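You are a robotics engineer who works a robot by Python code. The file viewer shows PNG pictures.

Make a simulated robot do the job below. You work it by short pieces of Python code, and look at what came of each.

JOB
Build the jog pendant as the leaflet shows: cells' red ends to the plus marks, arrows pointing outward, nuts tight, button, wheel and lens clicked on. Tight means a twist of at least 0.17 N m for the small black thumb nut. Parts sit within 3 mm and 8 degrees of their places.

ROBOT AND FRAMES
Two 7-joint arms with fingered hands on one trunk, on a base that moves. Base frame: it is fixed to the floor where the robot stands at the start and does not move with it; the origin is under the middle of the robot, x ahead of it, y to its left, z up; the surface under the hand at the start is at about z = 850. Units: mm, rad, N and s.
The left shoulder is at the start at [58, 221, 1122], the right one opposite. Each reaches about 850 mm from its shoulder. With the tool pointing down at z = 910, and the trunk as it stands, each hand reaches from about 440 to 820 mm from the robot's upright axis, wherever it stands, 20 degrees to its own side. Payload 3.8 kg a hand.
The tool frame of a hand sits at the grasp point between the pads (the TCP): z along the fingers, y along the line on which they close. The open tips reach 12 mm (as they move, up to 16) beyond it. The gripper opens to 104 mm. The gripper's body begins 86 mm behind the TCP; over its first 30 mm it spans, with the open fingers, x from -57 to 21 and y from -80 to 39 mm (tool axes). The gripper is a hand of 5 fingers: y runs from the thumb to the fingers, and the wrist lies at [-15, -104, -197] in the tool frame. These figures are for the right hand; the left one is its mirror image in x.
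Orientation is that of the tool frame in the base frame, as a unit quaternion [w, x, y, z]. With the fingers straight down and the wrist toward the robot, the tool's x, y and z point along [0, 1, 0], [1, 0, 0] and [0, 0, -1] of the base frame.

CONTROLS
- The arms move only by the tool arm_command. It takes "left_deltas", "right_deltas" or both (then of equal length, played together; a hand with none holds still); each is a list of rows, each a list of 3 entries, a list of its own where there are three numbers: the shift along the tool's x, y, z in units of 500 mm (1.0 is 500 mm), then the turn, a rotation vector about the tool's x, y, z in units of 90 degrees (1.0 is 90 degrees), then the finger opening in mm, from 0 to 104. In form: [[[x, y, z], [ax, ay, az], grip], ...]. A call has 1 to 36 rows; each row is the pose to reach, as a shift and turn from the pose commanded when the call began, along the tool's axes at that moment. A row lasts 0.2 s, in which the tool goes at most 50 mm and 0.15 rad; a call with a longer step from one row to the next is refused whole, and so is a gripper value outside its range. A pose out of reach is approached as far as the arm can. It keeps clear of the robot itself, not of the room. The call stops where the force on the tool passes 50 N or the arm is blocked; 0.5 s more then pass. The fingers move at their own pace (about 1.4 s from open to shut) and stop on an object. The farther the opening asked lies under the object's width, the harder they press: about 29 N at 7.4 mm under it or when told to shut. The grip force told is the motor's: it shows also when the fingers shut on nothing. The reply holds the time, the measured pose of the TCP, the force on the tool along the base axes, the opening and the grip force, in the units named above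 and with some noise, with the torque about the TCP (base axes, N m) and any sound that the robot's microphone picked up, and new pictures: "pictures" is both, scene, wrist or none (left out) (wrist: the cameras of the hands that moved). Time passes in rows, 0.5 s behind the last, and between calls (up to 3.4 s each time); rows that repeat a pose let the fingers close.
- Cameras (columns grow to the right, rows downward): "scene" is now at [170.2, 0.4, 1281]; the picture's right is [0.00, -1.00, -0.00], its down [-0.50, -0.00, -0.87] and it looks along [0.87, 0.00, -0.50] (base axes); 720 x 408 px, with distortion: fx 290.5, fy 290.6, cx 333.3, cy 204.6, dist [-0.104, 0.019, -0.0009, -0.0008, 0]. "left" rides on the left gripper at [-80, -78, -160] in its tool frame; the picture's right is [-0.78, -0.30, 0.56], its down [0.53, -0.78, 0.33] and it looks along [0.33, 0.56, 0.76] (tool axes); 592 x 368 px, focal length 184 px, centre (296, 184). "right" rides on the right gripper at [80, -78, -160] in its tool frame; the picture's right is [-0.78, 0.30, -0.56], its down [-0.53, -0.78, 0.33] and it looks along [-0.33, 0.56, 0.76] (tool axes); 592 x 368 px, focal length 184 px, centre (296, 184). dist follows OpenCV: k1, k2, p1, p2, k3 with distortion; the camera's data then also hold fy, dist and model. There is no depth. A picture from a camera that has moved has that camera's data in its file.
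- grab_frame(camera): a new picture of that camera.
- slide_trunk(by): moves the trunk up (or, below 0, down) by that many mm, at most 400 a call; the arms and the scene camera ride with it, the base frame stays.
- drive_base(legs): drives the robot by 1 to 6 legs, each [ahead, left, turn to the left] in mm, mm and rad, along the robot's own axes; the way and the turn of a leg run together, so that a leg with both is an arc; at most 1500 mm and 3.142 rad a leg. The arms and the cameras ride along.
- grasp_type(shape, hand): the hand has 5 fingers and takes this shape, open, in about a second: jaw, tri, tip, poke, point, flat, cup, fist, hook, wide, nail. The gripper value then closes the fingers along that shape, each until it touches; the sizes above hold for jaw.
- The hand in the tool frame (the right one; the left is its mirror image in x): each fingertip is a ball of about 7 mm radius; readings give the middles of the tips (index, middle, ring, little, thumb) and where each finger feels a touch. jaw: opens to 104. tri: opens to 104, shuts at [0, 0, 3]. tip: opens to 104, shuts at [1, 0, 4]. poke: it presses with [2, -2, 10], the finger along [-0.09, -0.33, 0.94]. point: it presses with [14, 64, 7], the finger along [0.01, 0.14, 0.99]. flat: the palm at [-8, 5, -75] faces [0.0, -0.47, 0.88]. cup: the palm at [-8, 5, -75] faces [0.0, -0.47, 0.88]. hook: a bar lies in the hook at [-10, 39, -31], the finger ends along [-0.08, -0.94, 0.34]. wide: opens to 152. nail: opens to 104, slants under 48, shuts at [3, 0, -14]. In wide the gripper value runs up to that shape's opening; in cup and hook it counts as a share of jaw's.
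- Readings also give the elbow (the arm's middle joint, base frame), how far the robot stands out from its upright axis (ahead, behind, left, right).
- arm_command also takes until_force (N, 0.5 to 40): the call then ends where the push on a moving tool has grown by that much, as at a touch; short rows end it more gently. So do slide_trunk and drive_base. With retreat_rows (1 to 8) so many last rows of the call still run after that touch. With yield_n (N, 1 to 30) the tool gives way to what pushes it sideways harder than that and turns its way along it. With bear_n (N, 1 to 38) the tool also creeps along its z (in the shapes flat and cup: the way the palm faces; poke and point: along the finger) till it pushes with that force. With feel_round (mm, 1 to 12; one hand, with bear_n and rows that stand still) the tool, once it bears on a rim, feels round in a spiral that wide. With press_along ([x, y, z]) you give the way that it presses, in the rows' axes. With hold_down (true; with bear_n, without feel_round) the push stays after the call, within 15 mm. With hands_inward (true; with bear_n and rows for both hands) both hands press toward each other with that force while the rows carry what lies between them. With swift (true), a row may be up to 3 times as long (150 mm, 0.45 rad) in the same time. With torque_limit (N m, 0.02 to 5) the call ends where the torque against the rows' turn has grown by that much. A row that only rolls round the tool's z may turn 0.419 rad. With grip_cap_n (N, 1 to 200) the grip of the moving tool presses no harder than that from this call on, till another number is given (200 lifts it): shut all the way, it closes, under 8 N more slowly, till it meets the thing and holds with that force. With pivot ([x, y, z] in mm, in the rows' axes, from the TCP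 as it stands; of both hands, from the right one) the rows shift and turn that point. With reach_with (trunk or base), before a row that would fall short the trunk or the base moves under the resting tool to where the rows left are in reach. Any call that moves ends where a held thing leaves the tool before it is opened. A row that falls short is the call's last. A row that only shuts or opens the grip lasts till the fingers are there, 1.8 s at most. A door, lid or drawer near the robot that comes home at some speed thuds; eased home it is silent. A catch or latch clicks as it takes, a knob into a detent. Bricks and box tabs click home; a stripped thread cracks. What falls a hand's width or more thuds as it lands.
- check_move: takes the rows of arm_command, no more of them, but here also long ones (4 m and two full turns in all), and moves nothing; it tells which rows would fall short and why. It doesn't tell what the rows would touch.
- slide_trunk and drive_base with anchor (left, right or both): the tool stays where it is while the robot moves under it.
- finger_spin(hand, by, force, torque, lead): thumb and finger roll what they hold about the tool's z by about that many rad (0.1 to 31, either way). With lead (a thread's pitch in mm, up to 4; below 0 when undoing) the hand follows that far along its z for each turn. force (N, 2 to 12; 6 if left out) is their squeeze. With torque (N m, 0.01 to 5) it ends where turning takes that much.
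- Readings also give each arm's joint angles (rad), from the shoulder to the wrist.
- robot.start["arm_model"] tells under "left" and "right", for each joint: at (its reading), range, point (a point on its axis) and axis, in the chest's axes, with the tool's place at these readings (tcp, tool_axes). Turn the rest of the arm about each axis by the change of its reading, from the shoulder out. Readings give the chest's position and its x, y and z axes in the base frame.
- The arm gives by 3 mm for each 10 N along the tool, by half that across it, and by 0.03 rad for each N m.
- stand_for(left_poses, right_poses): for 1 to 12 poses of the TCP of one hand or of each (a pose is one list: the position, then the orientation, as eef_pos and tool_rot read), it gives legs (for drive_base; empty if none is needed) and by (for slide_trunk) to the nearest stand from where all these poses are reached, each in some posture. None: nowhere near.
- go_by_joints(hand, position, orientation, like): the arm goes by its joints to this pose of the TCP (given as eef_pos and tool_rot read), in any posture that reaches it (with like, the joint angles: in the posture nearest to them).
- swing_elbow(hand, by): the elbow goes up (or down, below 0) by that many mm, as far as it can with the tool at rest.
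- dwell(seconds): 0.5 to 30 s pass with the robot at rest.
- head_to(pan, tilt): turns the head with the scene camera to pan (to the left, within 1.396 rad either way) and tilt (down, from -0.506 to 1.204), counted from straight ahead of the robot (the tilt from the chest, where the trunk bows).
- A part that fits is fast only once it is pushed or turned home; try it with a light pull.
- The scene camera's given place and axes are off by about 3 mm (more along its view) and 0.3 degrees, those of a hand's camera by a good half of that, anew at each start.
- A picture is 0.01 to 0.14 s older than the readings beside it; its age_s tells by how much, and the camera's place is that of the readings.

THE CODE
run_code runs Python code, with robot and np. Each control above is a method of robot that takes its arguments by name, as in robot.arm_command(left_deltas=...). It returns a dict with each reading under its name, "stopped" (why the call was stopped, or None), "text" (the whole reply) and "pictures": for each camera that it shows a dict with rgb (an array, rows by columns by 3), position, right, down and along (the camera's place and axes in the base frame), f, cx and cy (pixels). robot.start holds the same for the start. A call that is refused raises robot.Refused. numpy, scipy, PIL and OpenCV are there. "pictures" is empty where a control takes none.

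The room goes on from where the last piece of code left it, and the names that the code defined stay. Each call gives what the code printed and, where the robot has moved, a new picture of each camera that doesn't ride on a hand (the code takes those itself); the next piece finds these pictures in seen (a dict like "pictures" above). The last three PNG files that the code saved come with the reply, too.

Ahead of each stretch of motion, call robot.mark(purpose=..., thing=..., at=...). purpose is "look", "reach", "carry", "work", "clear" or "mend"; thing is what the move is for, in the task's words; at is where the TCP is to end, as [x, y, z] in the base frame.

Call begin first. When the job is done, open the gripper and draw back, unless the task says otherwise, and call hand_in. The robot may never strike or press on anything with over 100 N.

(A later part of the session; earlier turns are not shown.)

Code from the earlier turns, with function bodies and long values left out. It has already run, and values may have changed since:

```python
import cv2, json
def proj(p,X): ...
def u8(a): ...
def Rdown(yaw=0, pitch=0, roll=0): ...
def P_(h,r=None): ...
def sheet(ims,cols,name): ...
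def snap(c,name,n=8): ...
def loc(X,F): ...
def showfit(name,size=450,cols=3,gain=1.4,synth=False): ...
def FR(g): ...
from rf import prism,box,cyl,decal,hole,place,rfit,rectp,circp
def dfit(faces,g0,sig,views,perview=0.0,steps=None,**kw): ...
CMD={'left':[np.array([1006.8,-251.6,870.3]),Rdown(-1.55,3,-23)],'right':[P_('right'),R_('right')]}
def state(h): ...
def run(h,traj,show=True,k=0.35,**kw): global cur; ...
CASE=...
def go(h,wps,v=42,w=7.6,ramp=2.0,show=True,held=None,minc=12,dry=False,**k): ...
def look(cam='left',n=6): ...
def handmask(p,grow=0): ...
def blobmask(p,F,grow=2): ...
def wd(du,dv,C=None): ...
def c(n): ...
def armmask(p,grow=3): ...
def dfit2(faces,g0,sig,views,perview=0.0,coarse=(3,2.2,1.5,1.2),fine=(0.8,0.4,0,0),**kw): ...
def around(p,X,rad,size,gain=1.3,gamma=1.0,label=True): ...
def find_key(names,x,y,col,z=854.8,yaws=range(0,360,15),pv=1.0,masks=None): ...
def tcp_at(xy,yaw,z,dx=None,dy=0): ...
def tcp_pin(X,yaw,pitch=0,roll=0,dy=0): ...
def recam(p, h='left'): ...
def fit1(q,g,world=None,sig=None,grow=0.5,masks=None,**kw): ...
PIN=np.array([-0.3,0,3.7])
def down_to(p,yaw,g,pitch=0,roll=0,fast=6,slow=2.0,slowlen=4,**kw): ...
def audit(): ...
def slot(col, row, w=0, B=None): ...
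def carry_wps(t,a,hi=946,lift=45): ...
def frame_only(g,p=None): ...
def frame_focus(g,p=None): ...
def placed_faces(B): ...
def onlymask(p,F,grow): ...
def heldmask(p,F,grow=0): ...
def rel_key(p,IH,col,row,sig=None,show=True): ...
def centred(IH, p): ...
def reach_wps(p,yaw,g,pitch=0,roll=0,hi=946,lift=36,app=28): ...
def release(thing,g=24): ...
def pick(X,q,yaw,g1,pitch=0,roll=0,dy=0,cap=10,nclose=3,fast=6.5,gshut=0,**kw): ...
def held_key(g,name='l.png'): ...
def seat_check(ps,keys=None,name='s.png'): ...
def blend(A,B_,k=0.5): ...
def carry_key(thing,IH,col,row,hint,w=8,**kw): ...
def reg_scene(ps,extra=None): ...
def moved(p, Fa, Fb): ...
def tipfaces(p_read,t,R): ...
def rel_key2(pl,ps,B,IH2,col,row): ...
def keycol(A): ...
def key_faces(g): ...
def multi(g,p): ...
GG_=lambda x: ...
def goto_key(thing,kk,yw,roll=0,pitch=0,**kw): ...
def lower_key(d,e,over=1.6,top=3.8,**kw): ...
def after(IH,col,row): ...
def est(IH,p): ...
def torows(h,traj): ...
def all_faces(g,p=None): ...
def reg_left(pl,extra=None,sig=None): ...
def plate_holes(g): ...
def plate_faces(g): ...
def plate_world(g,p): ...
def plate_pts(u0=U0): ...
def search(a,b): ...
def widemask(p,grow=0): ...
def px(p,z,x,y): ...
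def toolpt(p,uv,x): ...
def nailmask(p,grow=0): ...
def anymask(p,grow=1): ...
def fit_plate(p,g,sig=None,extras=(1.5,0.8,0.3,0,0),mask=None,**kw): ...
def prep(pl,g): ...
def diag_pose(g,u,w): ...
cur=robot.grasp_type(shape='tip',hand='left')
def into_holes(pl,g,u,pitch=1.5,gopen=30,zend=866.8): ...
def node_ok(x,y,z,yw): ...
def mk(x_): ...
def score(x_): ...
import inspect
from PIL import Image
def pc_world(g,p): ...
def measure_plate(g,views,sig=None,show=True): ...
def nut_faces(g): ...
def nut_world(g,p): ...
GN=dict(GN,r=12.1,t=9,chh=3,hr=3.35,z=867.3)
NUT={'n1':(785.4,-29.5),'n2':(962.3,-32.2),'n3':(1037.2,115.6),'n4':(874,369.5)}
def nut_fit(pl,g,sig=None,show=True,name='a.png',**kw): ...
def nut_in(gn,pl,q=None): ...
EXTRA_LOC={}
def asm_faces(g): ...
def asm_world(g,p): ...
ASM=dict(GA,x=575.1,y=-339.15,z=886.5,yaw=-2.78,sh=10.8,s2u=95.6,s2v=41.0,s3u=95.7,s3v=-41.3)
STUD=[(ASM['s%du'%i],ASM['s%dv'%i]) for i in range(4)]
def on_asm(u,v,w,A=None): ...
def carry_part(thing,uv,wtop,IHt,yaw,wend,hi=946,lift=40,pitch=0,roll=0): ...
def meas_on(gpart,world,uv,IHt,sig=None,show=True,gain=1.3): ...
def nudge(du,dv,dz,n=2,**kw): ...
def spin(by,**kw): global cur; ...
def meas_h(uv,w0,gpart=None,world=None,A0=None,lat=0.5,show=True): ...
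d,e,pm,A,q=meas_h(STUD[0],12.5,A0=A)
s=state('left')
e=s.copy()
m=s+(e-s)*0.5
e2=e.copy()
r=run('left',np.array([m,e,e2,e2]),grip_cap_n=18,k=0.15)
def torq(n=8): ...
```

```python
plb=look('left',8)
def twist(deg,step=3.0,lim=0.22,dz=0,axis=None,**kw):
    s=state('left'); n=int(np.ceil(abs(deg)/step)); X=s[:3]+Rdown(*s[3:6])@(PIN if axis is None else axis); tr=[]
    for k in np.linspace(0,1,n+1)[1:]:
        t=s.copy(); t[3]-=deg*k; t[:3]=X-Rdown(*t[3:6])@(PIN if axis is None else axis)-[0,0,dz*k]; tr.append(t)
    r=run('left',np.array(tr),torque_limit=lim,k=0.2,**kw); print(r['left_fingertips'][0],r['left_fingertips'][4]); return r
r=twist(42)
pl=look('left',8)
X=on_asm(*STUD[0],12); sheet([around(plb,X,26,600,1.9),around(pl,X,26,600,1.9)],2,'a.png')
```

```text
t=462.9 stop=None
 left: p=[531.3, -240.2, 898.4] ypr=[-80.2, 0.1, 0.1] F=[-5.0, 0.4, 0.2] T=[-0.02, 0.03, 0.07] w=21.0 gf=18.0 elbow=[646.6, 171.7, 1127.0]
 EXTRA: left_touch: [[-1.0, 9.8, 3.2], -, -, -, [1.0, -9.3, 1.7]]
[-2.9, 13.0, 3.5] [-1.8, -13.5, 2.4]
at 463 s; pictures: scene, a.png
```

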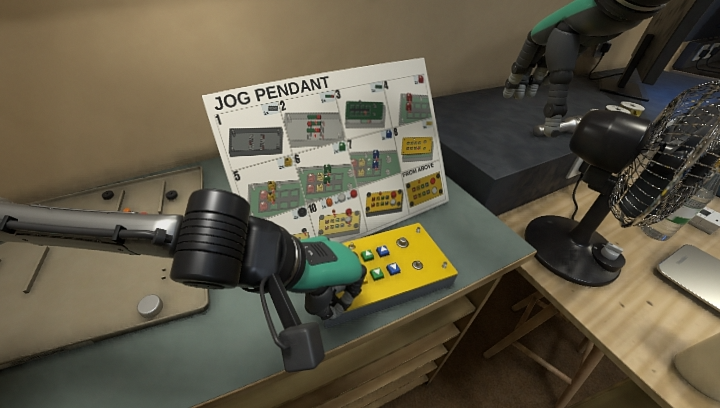

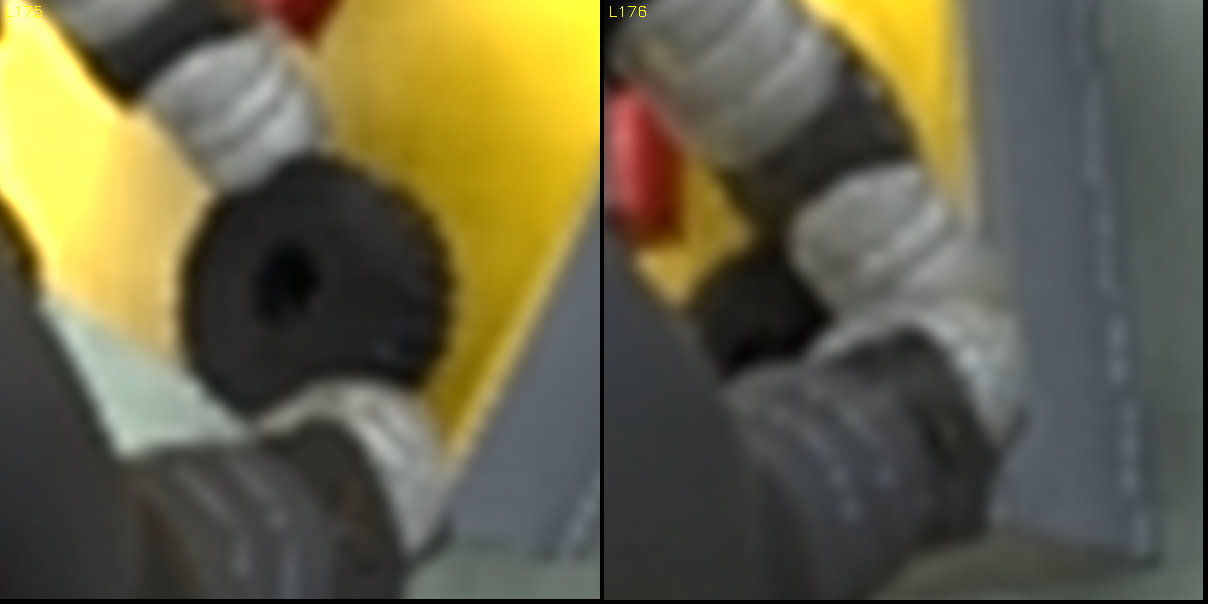

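```python
ps=look('scene',8)
Image.fromarray(u8(pl['rgb'])).resize((1184,736),Image.LANCZOS).save('b.png')
EXTRA_LOC['s0']=place(nut_faces(GN),(np.array([*STUD[0],12.2]),np.eye(3)))
A=dfit2(asm_world,ASM,dict(x=8,y=8,z=1,yaw=4),[ps],masks={ps['name']:armmask(ps)},steps=dict(yaw=.2),ss=4,coarse=(6,4,3,2,1.2))
showfit('a.png',900,1,1.2)
x=robot.check_move(left_deltas=[[[0,0,0],[0,0,0],0]]); print(x.keys())
```

```text
{'x': 579.14, 'y': -337.14, 'z': 889.83, 'yaw': -5.75} [] res [26.7] 9s
dict_keys(['stopped', 'text', 'every row is in reach', 'left fingertips at the last pose, as now bent (base frame)', 'pictures'])
at 463 s; pictures: scene, b.png, a.png
```

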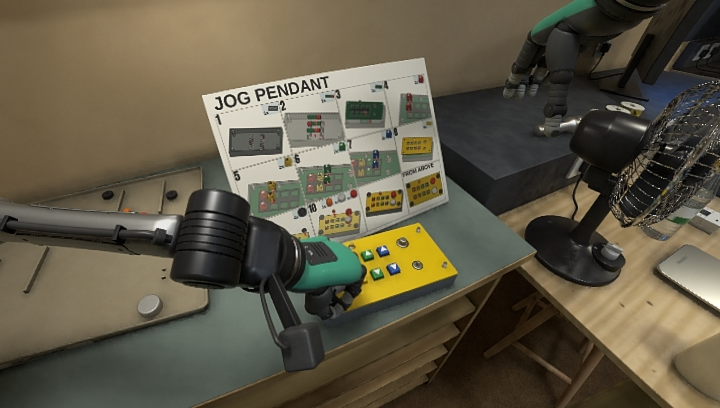

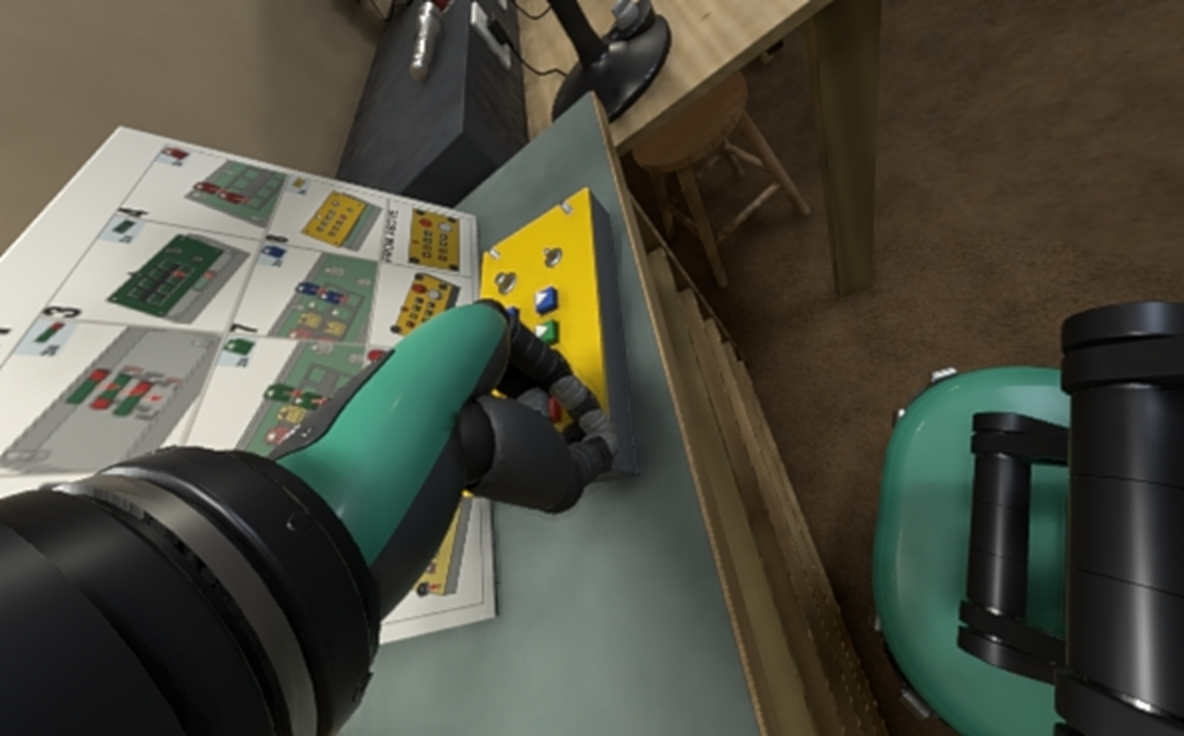

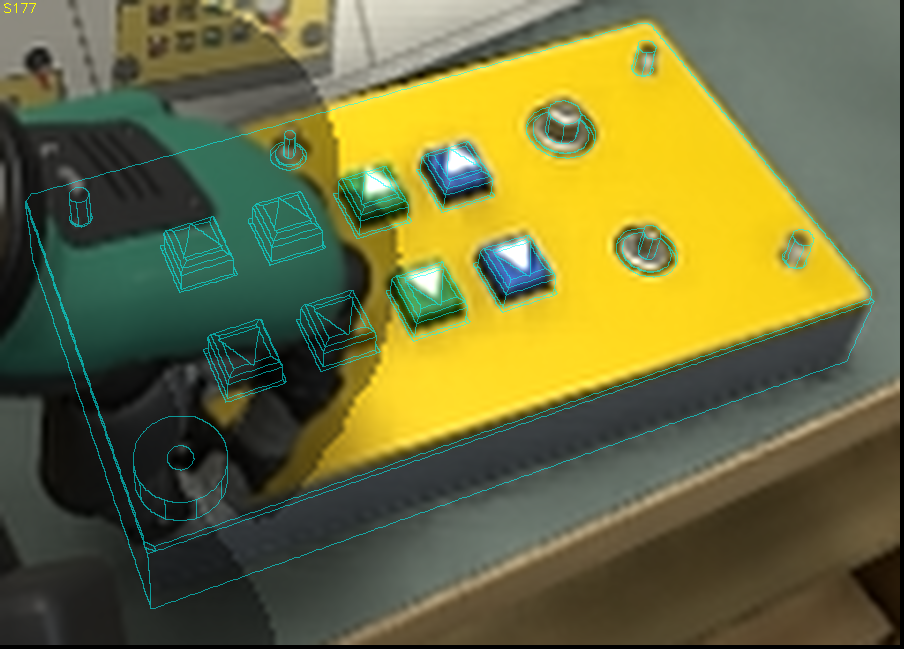

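```python
A=dfit2(asm_world,dict(ASM,x=583,y=-338,z=886.5,yaw=-8.5),dict(x=8,y=8,z=0.3,yaw=4),[ps,pl],perview=1.2,masks={ps['name']:armmask(ps),pl['name']:handmask(pl,2)},steps=dict(yaw=.2),ss=4,coarse=(5,4,3,2,1.2))
showfit('a.png',750,2,1.2)
print(on_asm(*STUD[0],12,A),on_asm(-110,60,0,A),on_asm(110,-60,0,A),P_('left'))
```

```text
{'x': 581.53, 'y': -338.37, 'z': 886.7, 'yaw': -6.84} [-0.29  0.6   1.12  0.29 -0.6  -0.11] res [18.1, 17.3] 22s
offs {'S177': [-0.11, -0.33, 1.54], 'L176': [0.08, 0.32, 1.7]}
[ 547.29 -237.58  898.7 ] [ 654.21 -236.3   886.7 ] [ 508.86 -440.45  886.7 ] [ 531.3 -240.2  898.4]
at 463 s; pictures: a.png
```

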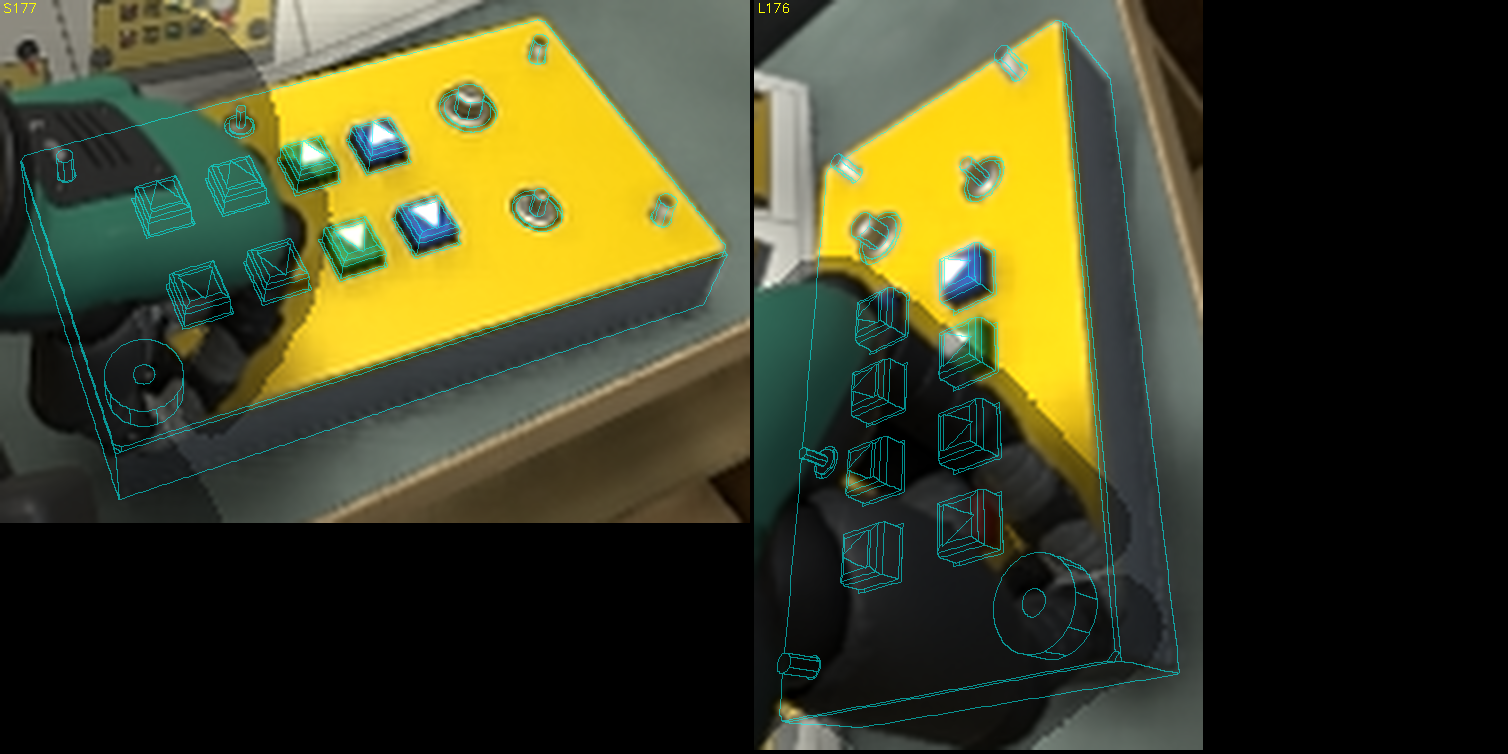

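```python
ASM=dict(ASM,x=581.5,y=-338.4,z=886.6,yaw=-6.84)
CASE=dict(CASE,x=581.5,y=-338.4,z=853.8,yaw=-6.84)
yaw=-3
p=tcp_pin([*NUT['n2'],873.5],yaw)
robot.mark(purpose='reach',thing='second black thumb nut',at=tcp_pin([*NUT['n2'],864.3],yaw).round(1).tolist())
wp=reach_wps(p,yaw,37,lift=38)
wp[0]['v'][0]-=2.5
wp[0]['b']=12
r=go('left',wp)
pl=look('left',6)
gn,q=nut_fit(pl,dict(GN,x=NUT['n2'][0],y=NUT['n2'][1]))
print('tcp',q['tcp'],'cmd',CMD['left'][0],cur['left_fingertips'])
psA=look('scene',8)
A=dfit(asm_world,ASM,dict(x=2,y=2,z=1,yaw=1),[psA],masks={psA['name']:armmask(psA)},steps=dict(yaw=.2),ss=4,extras=(1.2,0.6,0,0)); showfit('b.png',1000,1,1.3)
```

```text
clear leaf-hand,leaf-arm,back,left [ 19. 109.  96. 111.] held [] elbow zmin 1122.0 end [ 627.  218. 1122.] rows 16 
t=467.1 stop=None
 left: p=[963.5, -33.3, 876.0] ypr=[-3.0, -0.0, 0.0] F=[0.2, -0.9, 0.6] T=[-0.01, -0.01, 0.0] w=36.6 gf=0.1 elbow=[628.7, 217.8, 1122.5]
{'x': 962.03, 'y': -31.92, 'z': 866.88} [] res [8.2] 0s
tcp [963.07 -33.05 876.41] cmd [962.73 -32.39 876.78] [[-0.6, 25.2, 4.1], [8.5, -4.2, -47.1], [24.9, -7.2, -56.5], [35.5, -8.2, -62.3], [0.1, -26.5, 3.2]]
{'x': 581.7, 'y': -338.94, 'z': 887.47, 'yaw': -6.8} [] res [19.5] 10s
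at 467 s; pictures: scene, a.png, b.png
```

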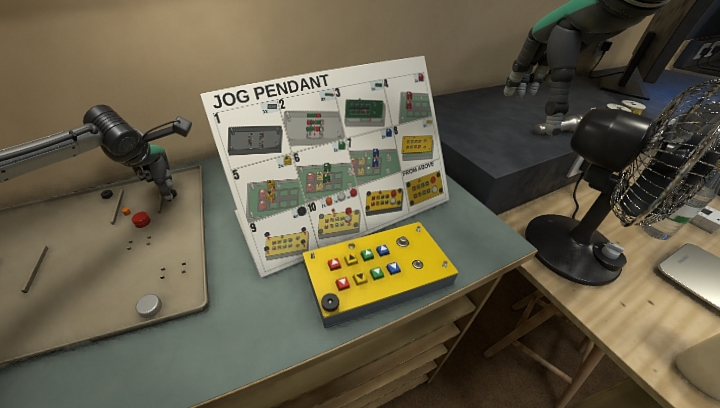

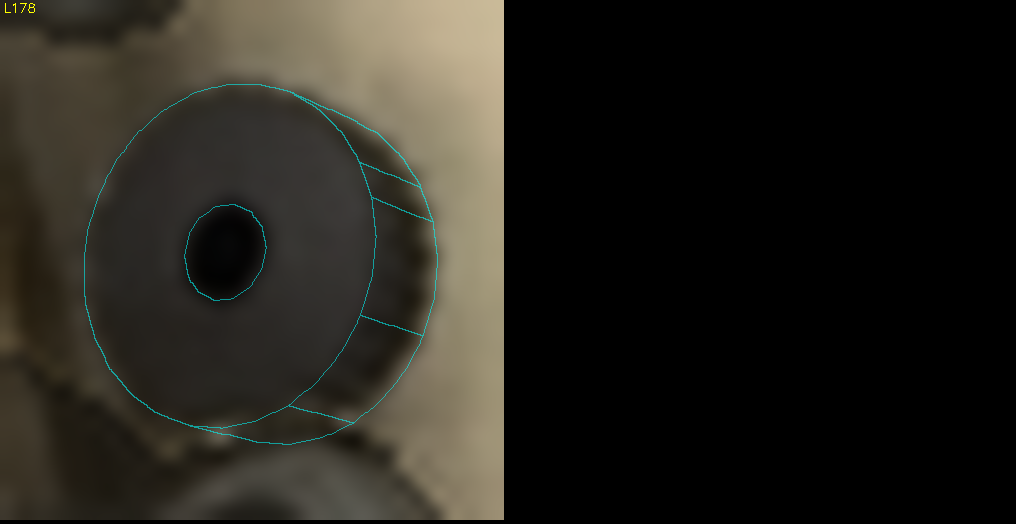

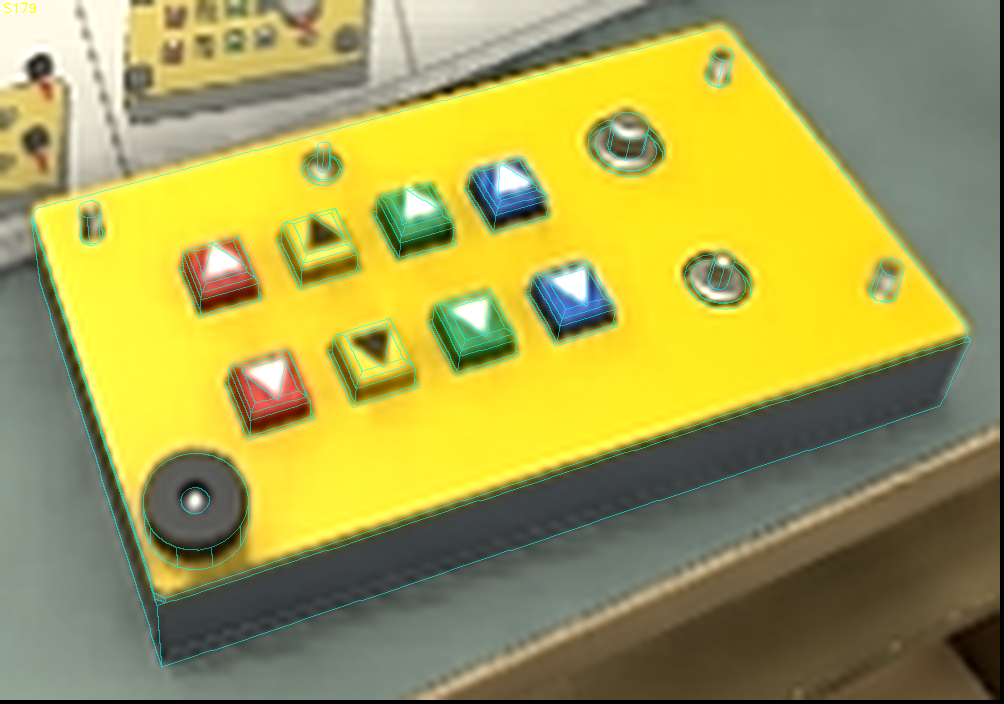

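```python
def nut_h(ps,i,A,show=True,name='b.png',free=False):
    def mdl(g,p):
        X=on_asm(STUD[i][0]+g['du'],STUD[i][1]+g['dv'],g['h'],A); 
        F=place(nut_faces(dict(GN,r=g['r'],t=g['t'],chh=g['h']-g['t'])),(X,np.eye(3)))
        F+=place(cyl(0,0,2.2,0,g['st'],'stud','st',12,grp=2),(on_asm(*STUD[i],0,A),np.eye(3)))
        return F
    g0=dict(du=0,dv=0,h=13,r=12.1,t=9,st=10.8)
    sig=dict(h=3,du=0.6 if free else .1,dv=.1,r=.3,t=0.5)
    g=dfit(mdl,g0,sig,[ps],ss=6,extras=(1,0.5,0,0))
    if show: m_,x_,Vs_=dfit.last; sheet([around(ps,on_asm(*STUD[i],8,A),20,560,1.3),Vs_[0].show(m_(x_,Vs_[0].p),560,1.3,False)],2,name)
    return g
sv=dict(EXTRA_LOC); EXTRA_LOC['s0']=[]
A=dfit(asm_world,A,dict(x=2,y=2,z=1,yaw=1,pit=.3,rol=.3),[psA],masks={psA['name']:armmask(psA)|blobmask(psA,place(sv['s0'],FR(A)),3)},steps=dict(yaw=.2),ss=4,extras=(0.6,0,0)); EXTRA_LOC.update(sv)
gh=nut_h(psA,0,A,free=True)
```

```text
{'x': 581.9, 'y': -339.17, 'z': 887.52, 'yaw': -6.83, 'pit': -0.12, 'rol': 0.43} [] res [17.0] 7s
{'h': 14.42, 'du': 0.26, 'dv': -0.0, 'r': 12.1, 't': 8.77} [] res [28.8] 0s
at 467 s; pictures: b.png
```

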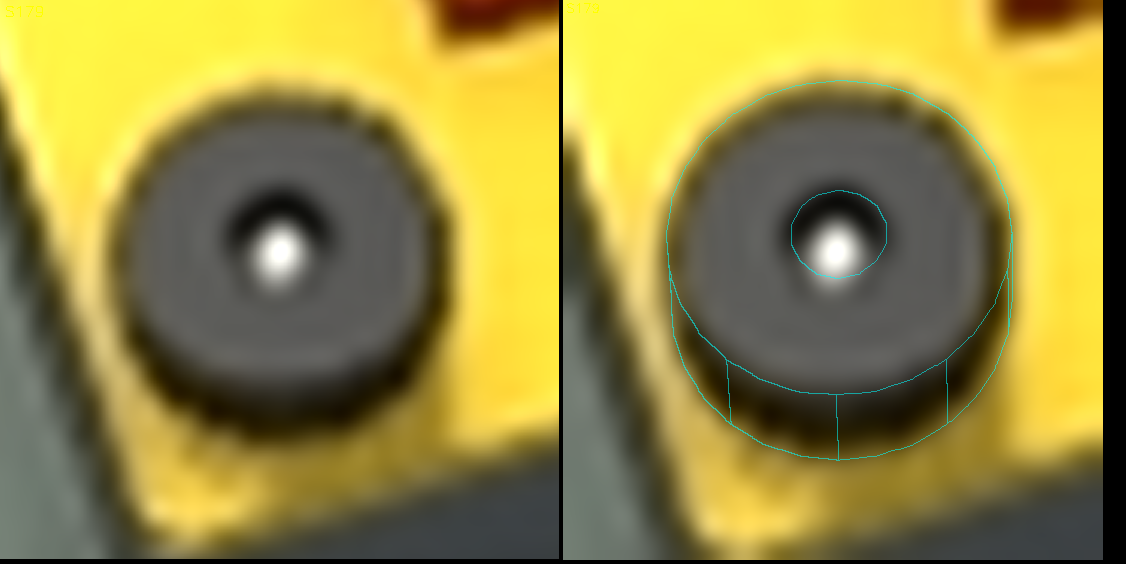

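```python
EXTRA_LOC['s0']=place(nut_faces(GN),(np.array([*STUD[0],13.5]),np.eye(3)))
r=pick([gn['x'],gn['y'],gn['z']-3.1],q,yaw,36,cap=9,nclose=2)
pl=look('left',6)
gn2,q2=nut_fit(pl,gn,sig=dict(x=2,y=2,z=1.5,pit=4,rol=4),name='c.png')
a,ax=nut_in(gn2,pl,q2)
assert 16<cur['left_grip_width']<24 and abs(a[0])<2.5
IHn=np.array([a[0]-0.5*(a[2]-0.9),a[1]-0.5*(a[2]-0.9),0.9]); print(IHn)
r=carry_part('black thumb nut onto the far right stud',STUD[2],28,IHn,-40,16)
d,gn,A,q,IH=meas_on(GN,nut_world,STUD[2],IHn,sig=dict(x=1.5,y=1.5,z=0.15,pit=3,rol=3))
```

```text
t=469.4 stop=None
 left: p=[962.8, -31.5, 866.9] ypr=[-3.0, -0.0, 0.0] F=[0.5, -0.7, -0.8] T=[-0.01, 0.02, 0.01] w=20.5 gf=3.8 elbow=[632.5, 221.2, 1117.2]
 EXTRA: left_mean force: [-0.17, -0.03, 0.13] | left_touch: [[-0.3, 12.0, 4.9], -, -, -, [-1.8, -13.8, 2.5]] | right_mean force: [0.12, -0.35, -0.04]
[[0.2, 15.8, 4.4], [8.1, -3.3, -53.7], [25.1, -7.3, -60.2], [36.7, -8.0, -67.1], [-0.6, -17.8, 2.8]]
{'x': 963.2, 'y': -32.84, 'z': 865.84, 'pit': 1.05, 'rol': -0.49} [] res [7.0] 1s
nut top in tool [-1.68  1.    1.64] axis tilt x,y deg [ 1.  -0.6]
[-2.05  0.63  0.9 ]
clear leaf-hand,leaf-arm,back,left [ 19. 109.  97. 115.] held [] elbow zmin 1122.0 end [ 635.  -43. 1144.] rows 19 
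t=473.8 stop=None
 left: p=[610.0, -436.8, 916.4] ypr=[-39.9, 0.1, -0.2] F=[0.0, 0.3, -1.0] T=[-0.01, -0.02, 0.0] w=20.7 gf=4.1 elbow=[633.6, -41.9, 1142.9]
 EXTRA: left_touch: [[-0.5, 11.2, 4.6], -, -, -, [-1.7, -12.0, 3.5]]
{'x': 581.88, 'y': -339.7, 'z': 886.28, 'yaw': -7.0, 'pit': -0.02, 'rol': 0.55} [] res [18.8] 19s
{'x': 609.49, 'y': -439.2, 'z': 915.24, 'pit': 0.36, 'rol': 5.03} [] res [15.2] 1s
part top rel. to post: du,dv,w [-0.2  -1.2  28.54]
nut top in tool [-3.03  0.74  0.88] axis tilt x,y deg [3.7 3.7]
pinch mid rel. to post [-2.88 -0.37 25.7 ]
at 474 s; pictures: scene, c.png, a.png
```

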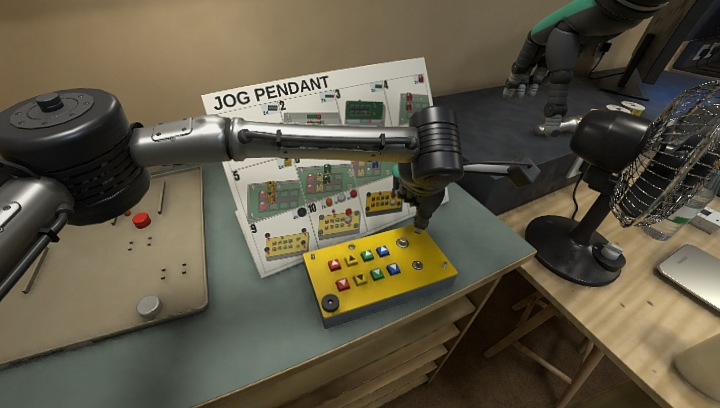

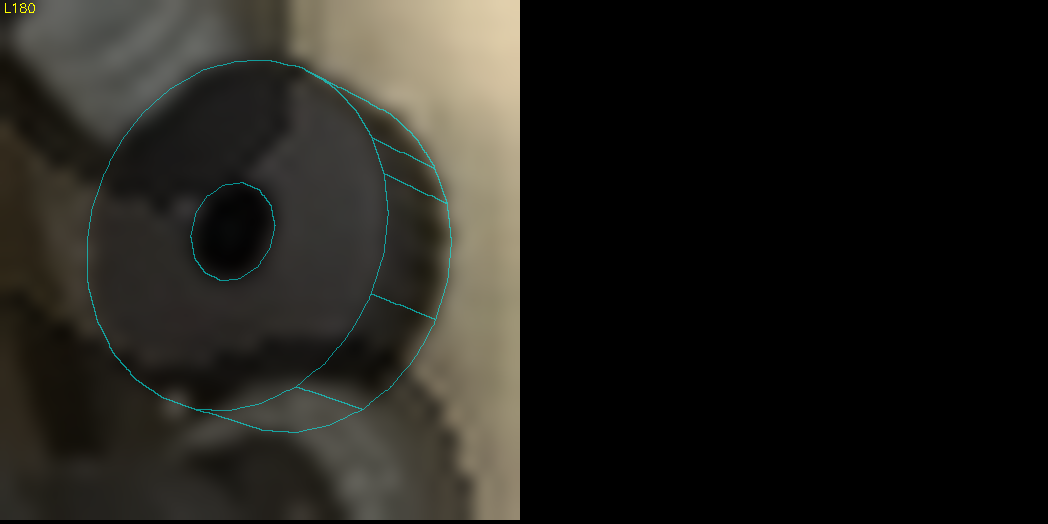

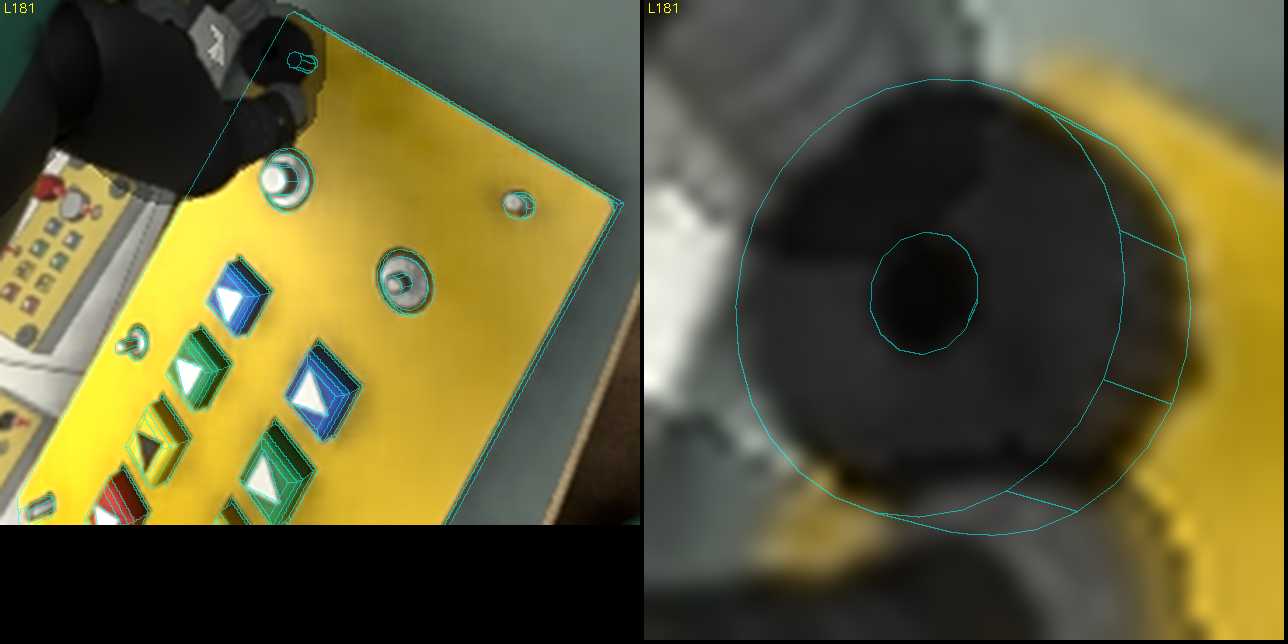

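```python
def meas2(gp,world,uv,q,A,ps=None,sig=None,fm=9,name='a.png'):
    # joint fit of the held part in the wrist picture (q, with its own fit A of the pendant) and the head picture
    ps=ps or look('scene',10)
    t,R=q['tcp'],q['Rt']; tips=np.array(cur['left_fingertips'])[[0,4]]
    Fs=world(gp,ps); mA=armmask(ps)|blobmask(ps,Fs,9)
    As=dfit(asm_world,ASM,dict(x=2,y=2,z=1.5,yaw=0.4,pit=0.3,rol=0.3),[ps],masks={ps['name']:mA},steps=dict(yaw=.2,pit=.2,rol=.2),extras=(1.5,0.6,0,0),ss=4)
    qs=moved(ps,FR(As),FR(A)); m=np.zeros(ps['rgb'].shape[:2],np.uint8)
    for tp,sg in zip(tips,(1,-1)):
        for k in np.linspace(-2,40,22):
            X=t+R@(tp+np.array([0,sg*0.35*max(k,0),-k])); u_=np.array(proj(qs,X)).ravel(); rr=(7.5+0.06*k)*qs['f']/((X-qs['position'])@qs['along'])
            if sg<0 or k>8: cv2.circle(m,(int(u_[0]*4),int(u_[1]*4)),int(rr*4+2),1,-1,8,2)
    def w2(g,p): return world(g,p)
    g=dfit(w2,gp,sig or dict(x=1.5,y=1.5,z=1.5,pit=3,rol=3),[q,qs],masks={q['name']:handmask(c(q['name']),0.3),ps['name']:m>0},steps=dict(pit=1,rol=1),extras=(1,0.5,0,0),ss=5)
    m_,x_,Vs_=dfit.last; X=FR(g)[0]
    sheet([Vs_[0].show(m_(x_,Vs_[0].p),480,1.8,False),Vs_[1].show(m_(x_,Vs_[1].p),480,1.8,False),around(qs,X-[0,0,12],30,480,1.7)],3,name)
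    d=loc(X,FR(A))-[uv[0],uv[1],0]; ax=FR(A)[1].T@FR(g)[1][:,2]; print('stereo: top rel. to post',d.round(2),'lean',np.degrees(ax[:2]).round(1)); nut_in(g,c(q['name']),q)
    return d,g,qs
d2,g2,qs=meas2(gn,nut_world,STUD[2],q,A)
```

```text
{'x': 581.84, 'y': -339.14, 'z': 887.08, 'yaw': -6.86, 'pit': 0.02, 'rol': 0.29} [] res [17.0] 11s
{'x': 608.29, 'y': -439.28, 'z': 917.01, 'pit': 0.75, 'rol': 6.5} [] res [15.0, 30.1] 1s
stereo: top rel. to post [ 0.04 -2.35 30.32] lean [ 1.5 -5.8]
nut top in tool [-3.86 -0.12 -0.89] axis tilt x,y deg [4.9 4.5]
at 474 s; pictures: a.png
```

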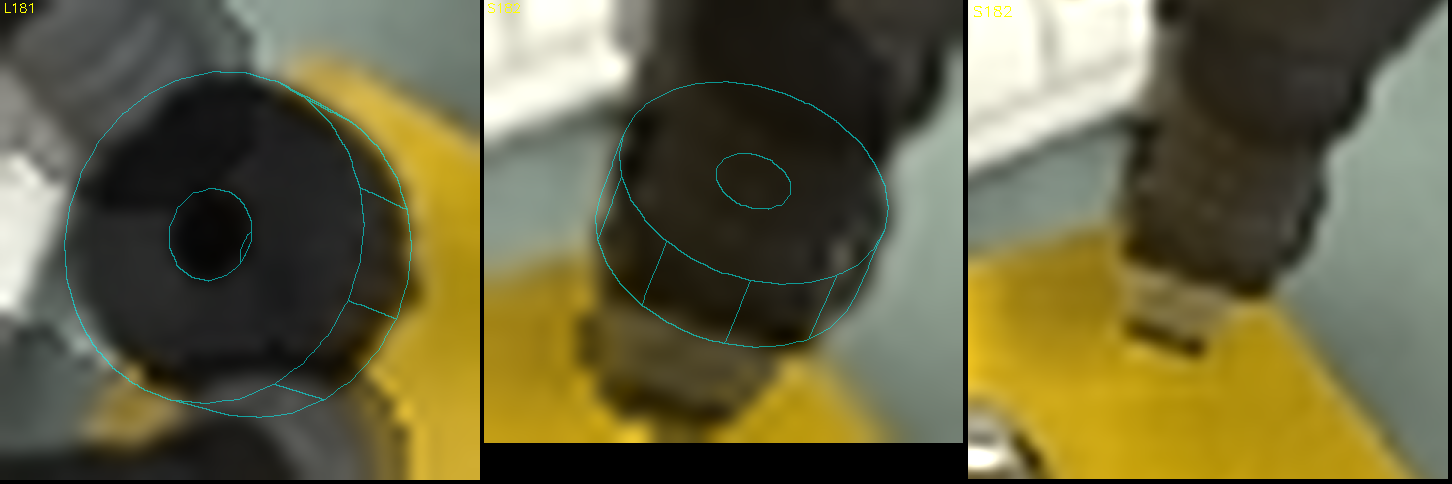

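```python
def lower_on(du,dv,gap,total,uf=2.5,step=1.6):
    s=state('left'); e=s.copy(); e[:2]+=wd(du,dv); tr=[]
    z1=max(gap-1.8,0.5)
    for k in (0.55,1): t=s+(e-s)*k; t[2]=s[2]-z1*k; tr.append(t)
    n=int(np.ceil((total-z1)/step))
    for z in np.linspace(z1,total,n+1)[1:]: t=e.copy(); t[2]=s[2]-z; tr.append(t)
    return run('left',np.array(tr),until_force=uf,k=0.1)
r=lower_on(0.2,1.0,5.5,12.6)
IHn=IH.copy()
d,gn,A,q,IH=meas_on(GN,nut_world,STUD[2],IHn,sig=dict(x=1.5,y=1.5,z=0.5,pit=3,rol=3))
```

```text
t=475.7 stop=stopped in row 7 (left hand): the force on the tool changed by as much as was asked; the commanded pose now lies on the row's line, as far along as the tool got
 left: p=[612.7, -436.4, 907.9] ypr=[-39.8, -0.2, -0.1] F=[1.0, -0.8, 0.9] T=[0.01, -0.03, 0.01] w=20.7 gf=5.2 elbow=[637.8, -44.1, 1138.0]
 EXTRA: left_touch: [[-1.2, 11.2, 4.0], -, -, -, [-1.5, -11.5, 3.5]] | stopped in row 7 (left hand): the force on the tool changed by as much as was asked; the commanded pose now lies on the row's line, as far along as the tool got
{'x': 582.36, 'y': -339.92, 'z': 886.46, 'yaw': -6.91, 'pit': -0.04, 'rol': 0.81} [] res [19.8] 18s
{'x': 612.22, 'y': -439.33, 'z': 907.18, 'pit': -0.58, 'rol': -0.7} [] res [11.3] 1s
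part top rel. to post: du,dv,w [-0.49  0.89 20.06]
nut top in tool [-2.76  1.49  0.97] axis tilt x,y deg [-0.8 -0.3]
pinch mid rel. to post [-3.35  0.94 17.31]
at 476 s; pictures: scene, a.png
```

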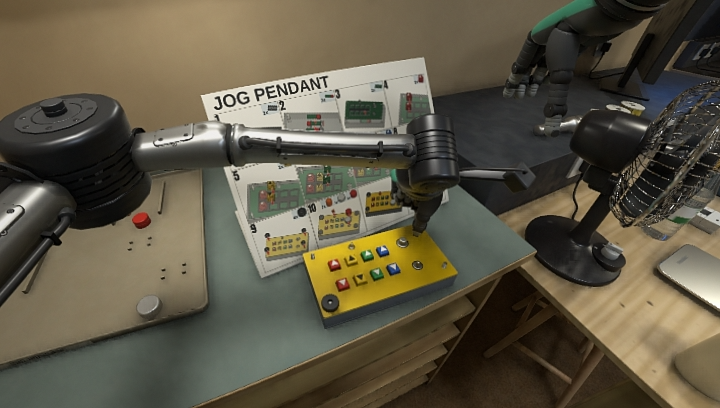

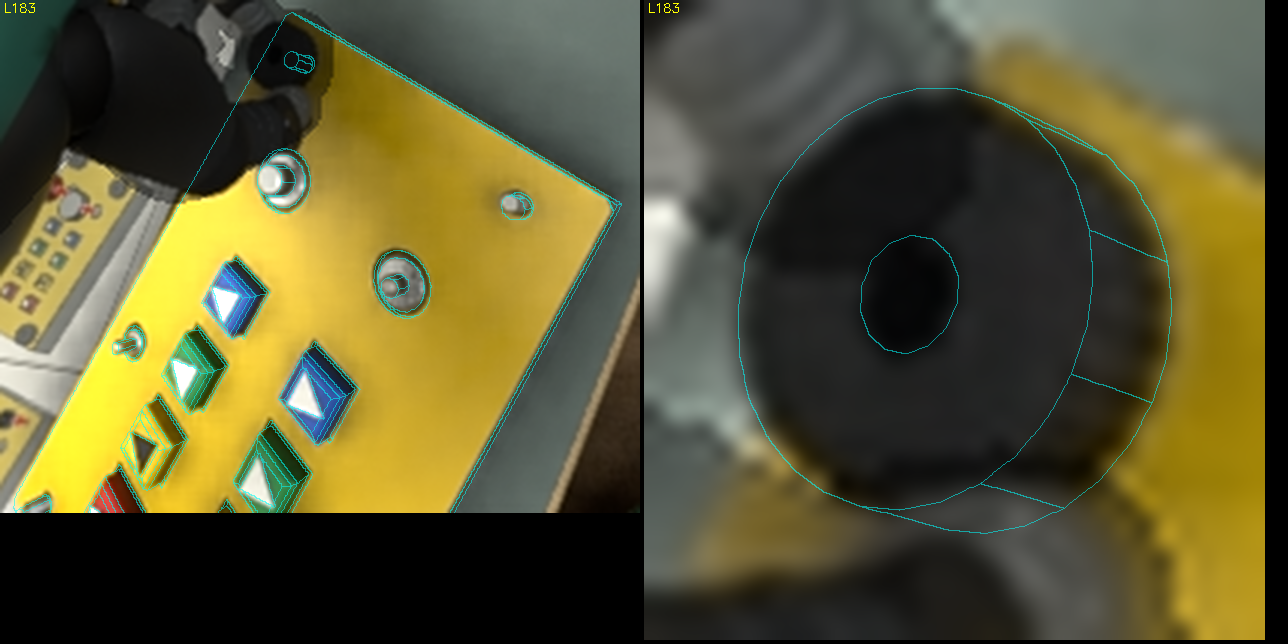

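```python
r=nudge(0.2,0.2,-4.2,n=3,until_force=3)
d,gn,A,q,IH=meas_on(GN,nut_world,STUD[2],IH,sig=dict(x=1.5,y=1.5,z=0.8,pit=3,rol=3))
```

```text
t=477.0 stop=stopped in row 3 (left hand): the force on the tool changed by as much as was asked; the commanded pose now lies on the row's line, as far along as the tool got
 left: p=[612.9, -436.5, 907.4] ypr=[-39.8, -0.2, -0.1] F=[1.2, 0.4, 2.7] T=[-0.01, -0.01, -0.02] w=20.3 gf=7.9 elbow=[634.4, -43.2, 1135.4]
 EXTRA: left_touch: [[-1.3, 10.7, 3.5], -, -, -, [-2.6, -12.5, 3.0]] | stopped in row 3 (left hand): the force on the tool changed by as much as was asked; the commanded pose now lies on the row's line, as far along as the tool got
{'x': 582.51, 'y': -339.84, 'z': 886.24, 'yaw': -6.97, 'pit': -0.09, 'rol': 0.85} [] res [19.3] 15s
{'x': 612.91, 'y': -439.63, 'z': 906.05, 'pit': 0.42, 'rol': -0.01} [] res [10.4] 0s
part top rel. to post: du,dv,w [-0.21  1.57 19.04]
nut top in tool [-2.6   2.01  1.62] axis tilt x,y deg [ 0.4 -0.5]
pinch mid rel. to post [-3.23  1.1  16.96]
at 477 s; pictures: scene, a.png
```

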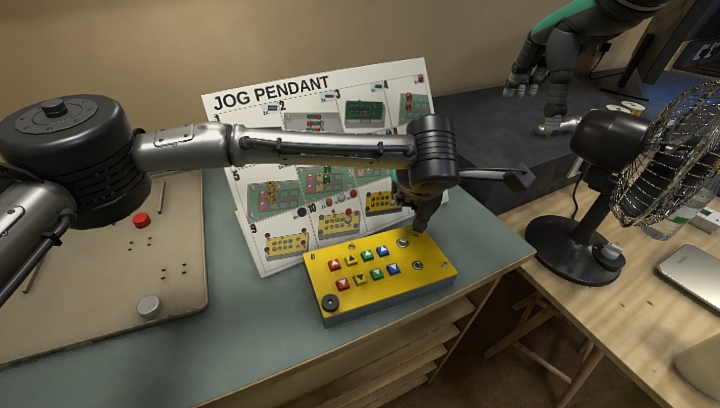

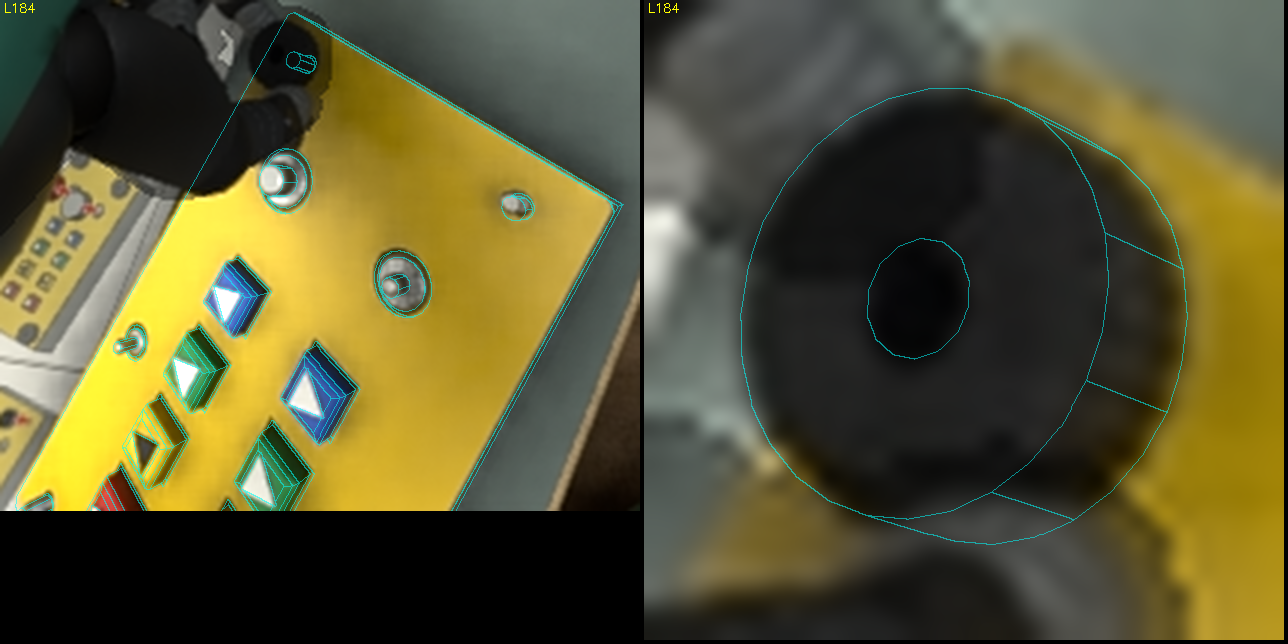

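```python
s=state('left'); o=s.copy(); o[6]=31; e=o.copy(); e[:2]+=wd(3.1,-0.9); e[2]-=1.0
r=run('left',np.array([o,(o+e)/2,e]),k=0.15)
d,e_,pm,A,q=meas_h(STUD[2],17,A0=A)
```

```text
t=478.9 stop=None
 left: p=[612.1, -438.6, 907.8] ypr=[-39.8, -0.2, -0.1] F=[0.8, -0.3, 0.1] T=[-0.02, 0.02, -0.01] w=32.1 gf=0.0 elbow=[637.0, -47.0, 1134.4]
{'x': 582.59, 'y': -339.84, 'z': 886.99, 'yaw': -6.99, 'pit': -0.28, 'rol': 1.06} [] res [17.8] 13s
{'x': 611.37, 'y': -439.22, 'z': 907.74, 'pit': 0.26, 'rol': 1.19} [] res [19.9] 0s
top rel. to post [-0.36  0.03 19.52] | height if on the axis [-0.33 -0.08 19.69] | pinch mid [-0.53  0.18 15.14]
at 479 s; pictures: scene, a.png
```

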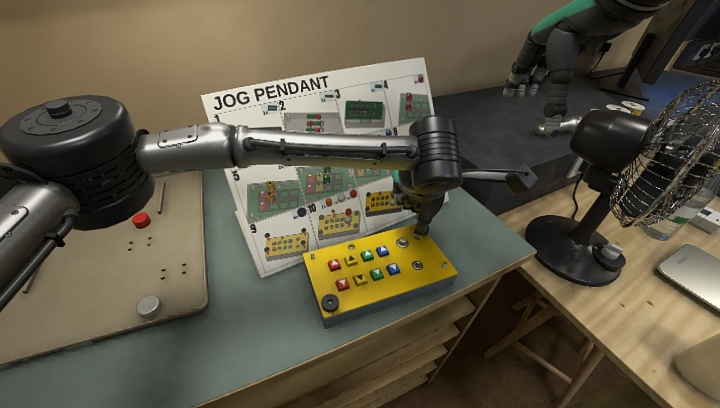

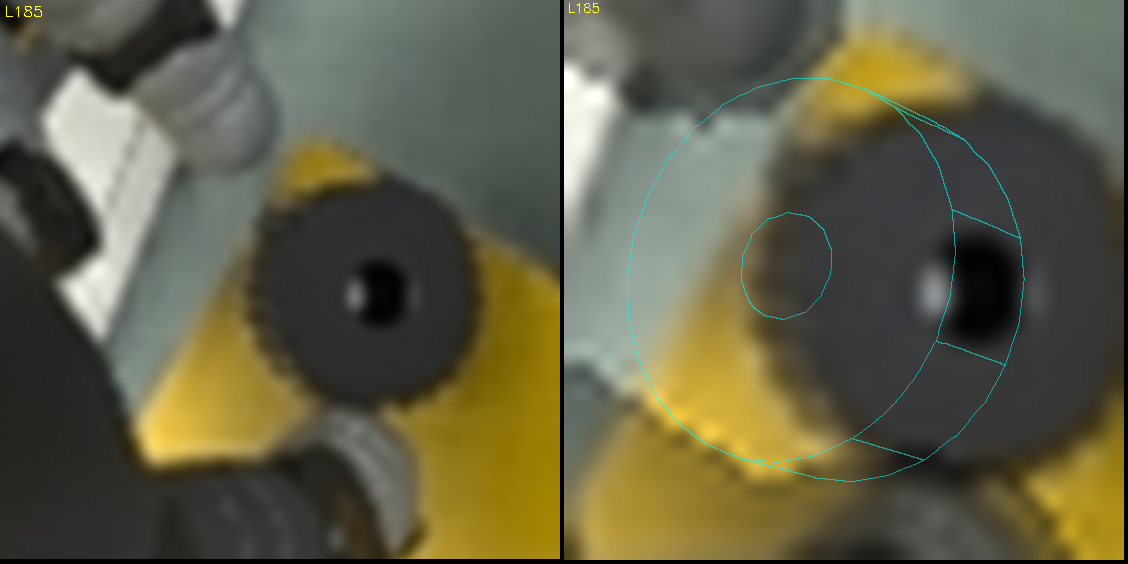

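```python
ps=look('scene',10); pl=c(q['name'])
As=dfit(asm_world,ASM,dict(x=2,y=2,z=1.5,yaw=0.4,pit=0.3,rol=0.3),[ps],masks={ps['name']:armmask(ps)},steps=dict(yaw=.2,pit=.2,rol=.2),extras=(1.5,0.6,0,0),ss=4)
qs=moved(ps,FR(As),FR(A))
X=on_asm(STUD[2][0]+1,STUD[2][1]-8,13,A)
best=None
for rol in (25,40,55):
    g0=dict(GN,x=X[0],y=X[1],z=X[2],yaw=A['yaw'],pit=0,rol=rol)
    gt=dfit2(nut_world,g0,dict(x=3,y=3,z=3,pit=12,rol=12),[q],masks={q['name']:handmask(pl,0.3)},steps=dict(pit=1,rol=1),ss=5)
    print(loc(FR(gt)[0],FR(A))-[*STUD[2],0])
m_,x_,Vs_=dfit.last
sheet([Vs_[0].show(m_(x_,Vs_[0].p),480,1.8,False),around(q,X,22,480,1.8),around(qs,X,26,480,1.8)],3,'a.png')
```

```text
{'x': 581.83, 'y': -338.97, 'z': 887.27, 'yaw': -6.8, 'pit': 0.12, 'rol': 0.31} [] res [17.0] 9s
{'x': 600.37, 'y': -442.09, 'z': 906.35, 'pit': -1.9, 'rol': 24.07} [] res [11.7] 0s
[  3.82 -10.56  18.31]
{'x': 602.39, 'y': -442.52, 'z': 900.75, 'pit': 19.1, 'rol': 47.23} [] res [10.9] 0s
[ 3.97 -8.6  12.67]
{'x': 601.8, 'y': -442.75, 'z': 901.09, 'pit': 26.67, 'rol': 50.27} [] res [10.3] 0s
[ 4.28 -9.16 13.01]
at 479 s; pictures: a.png
```

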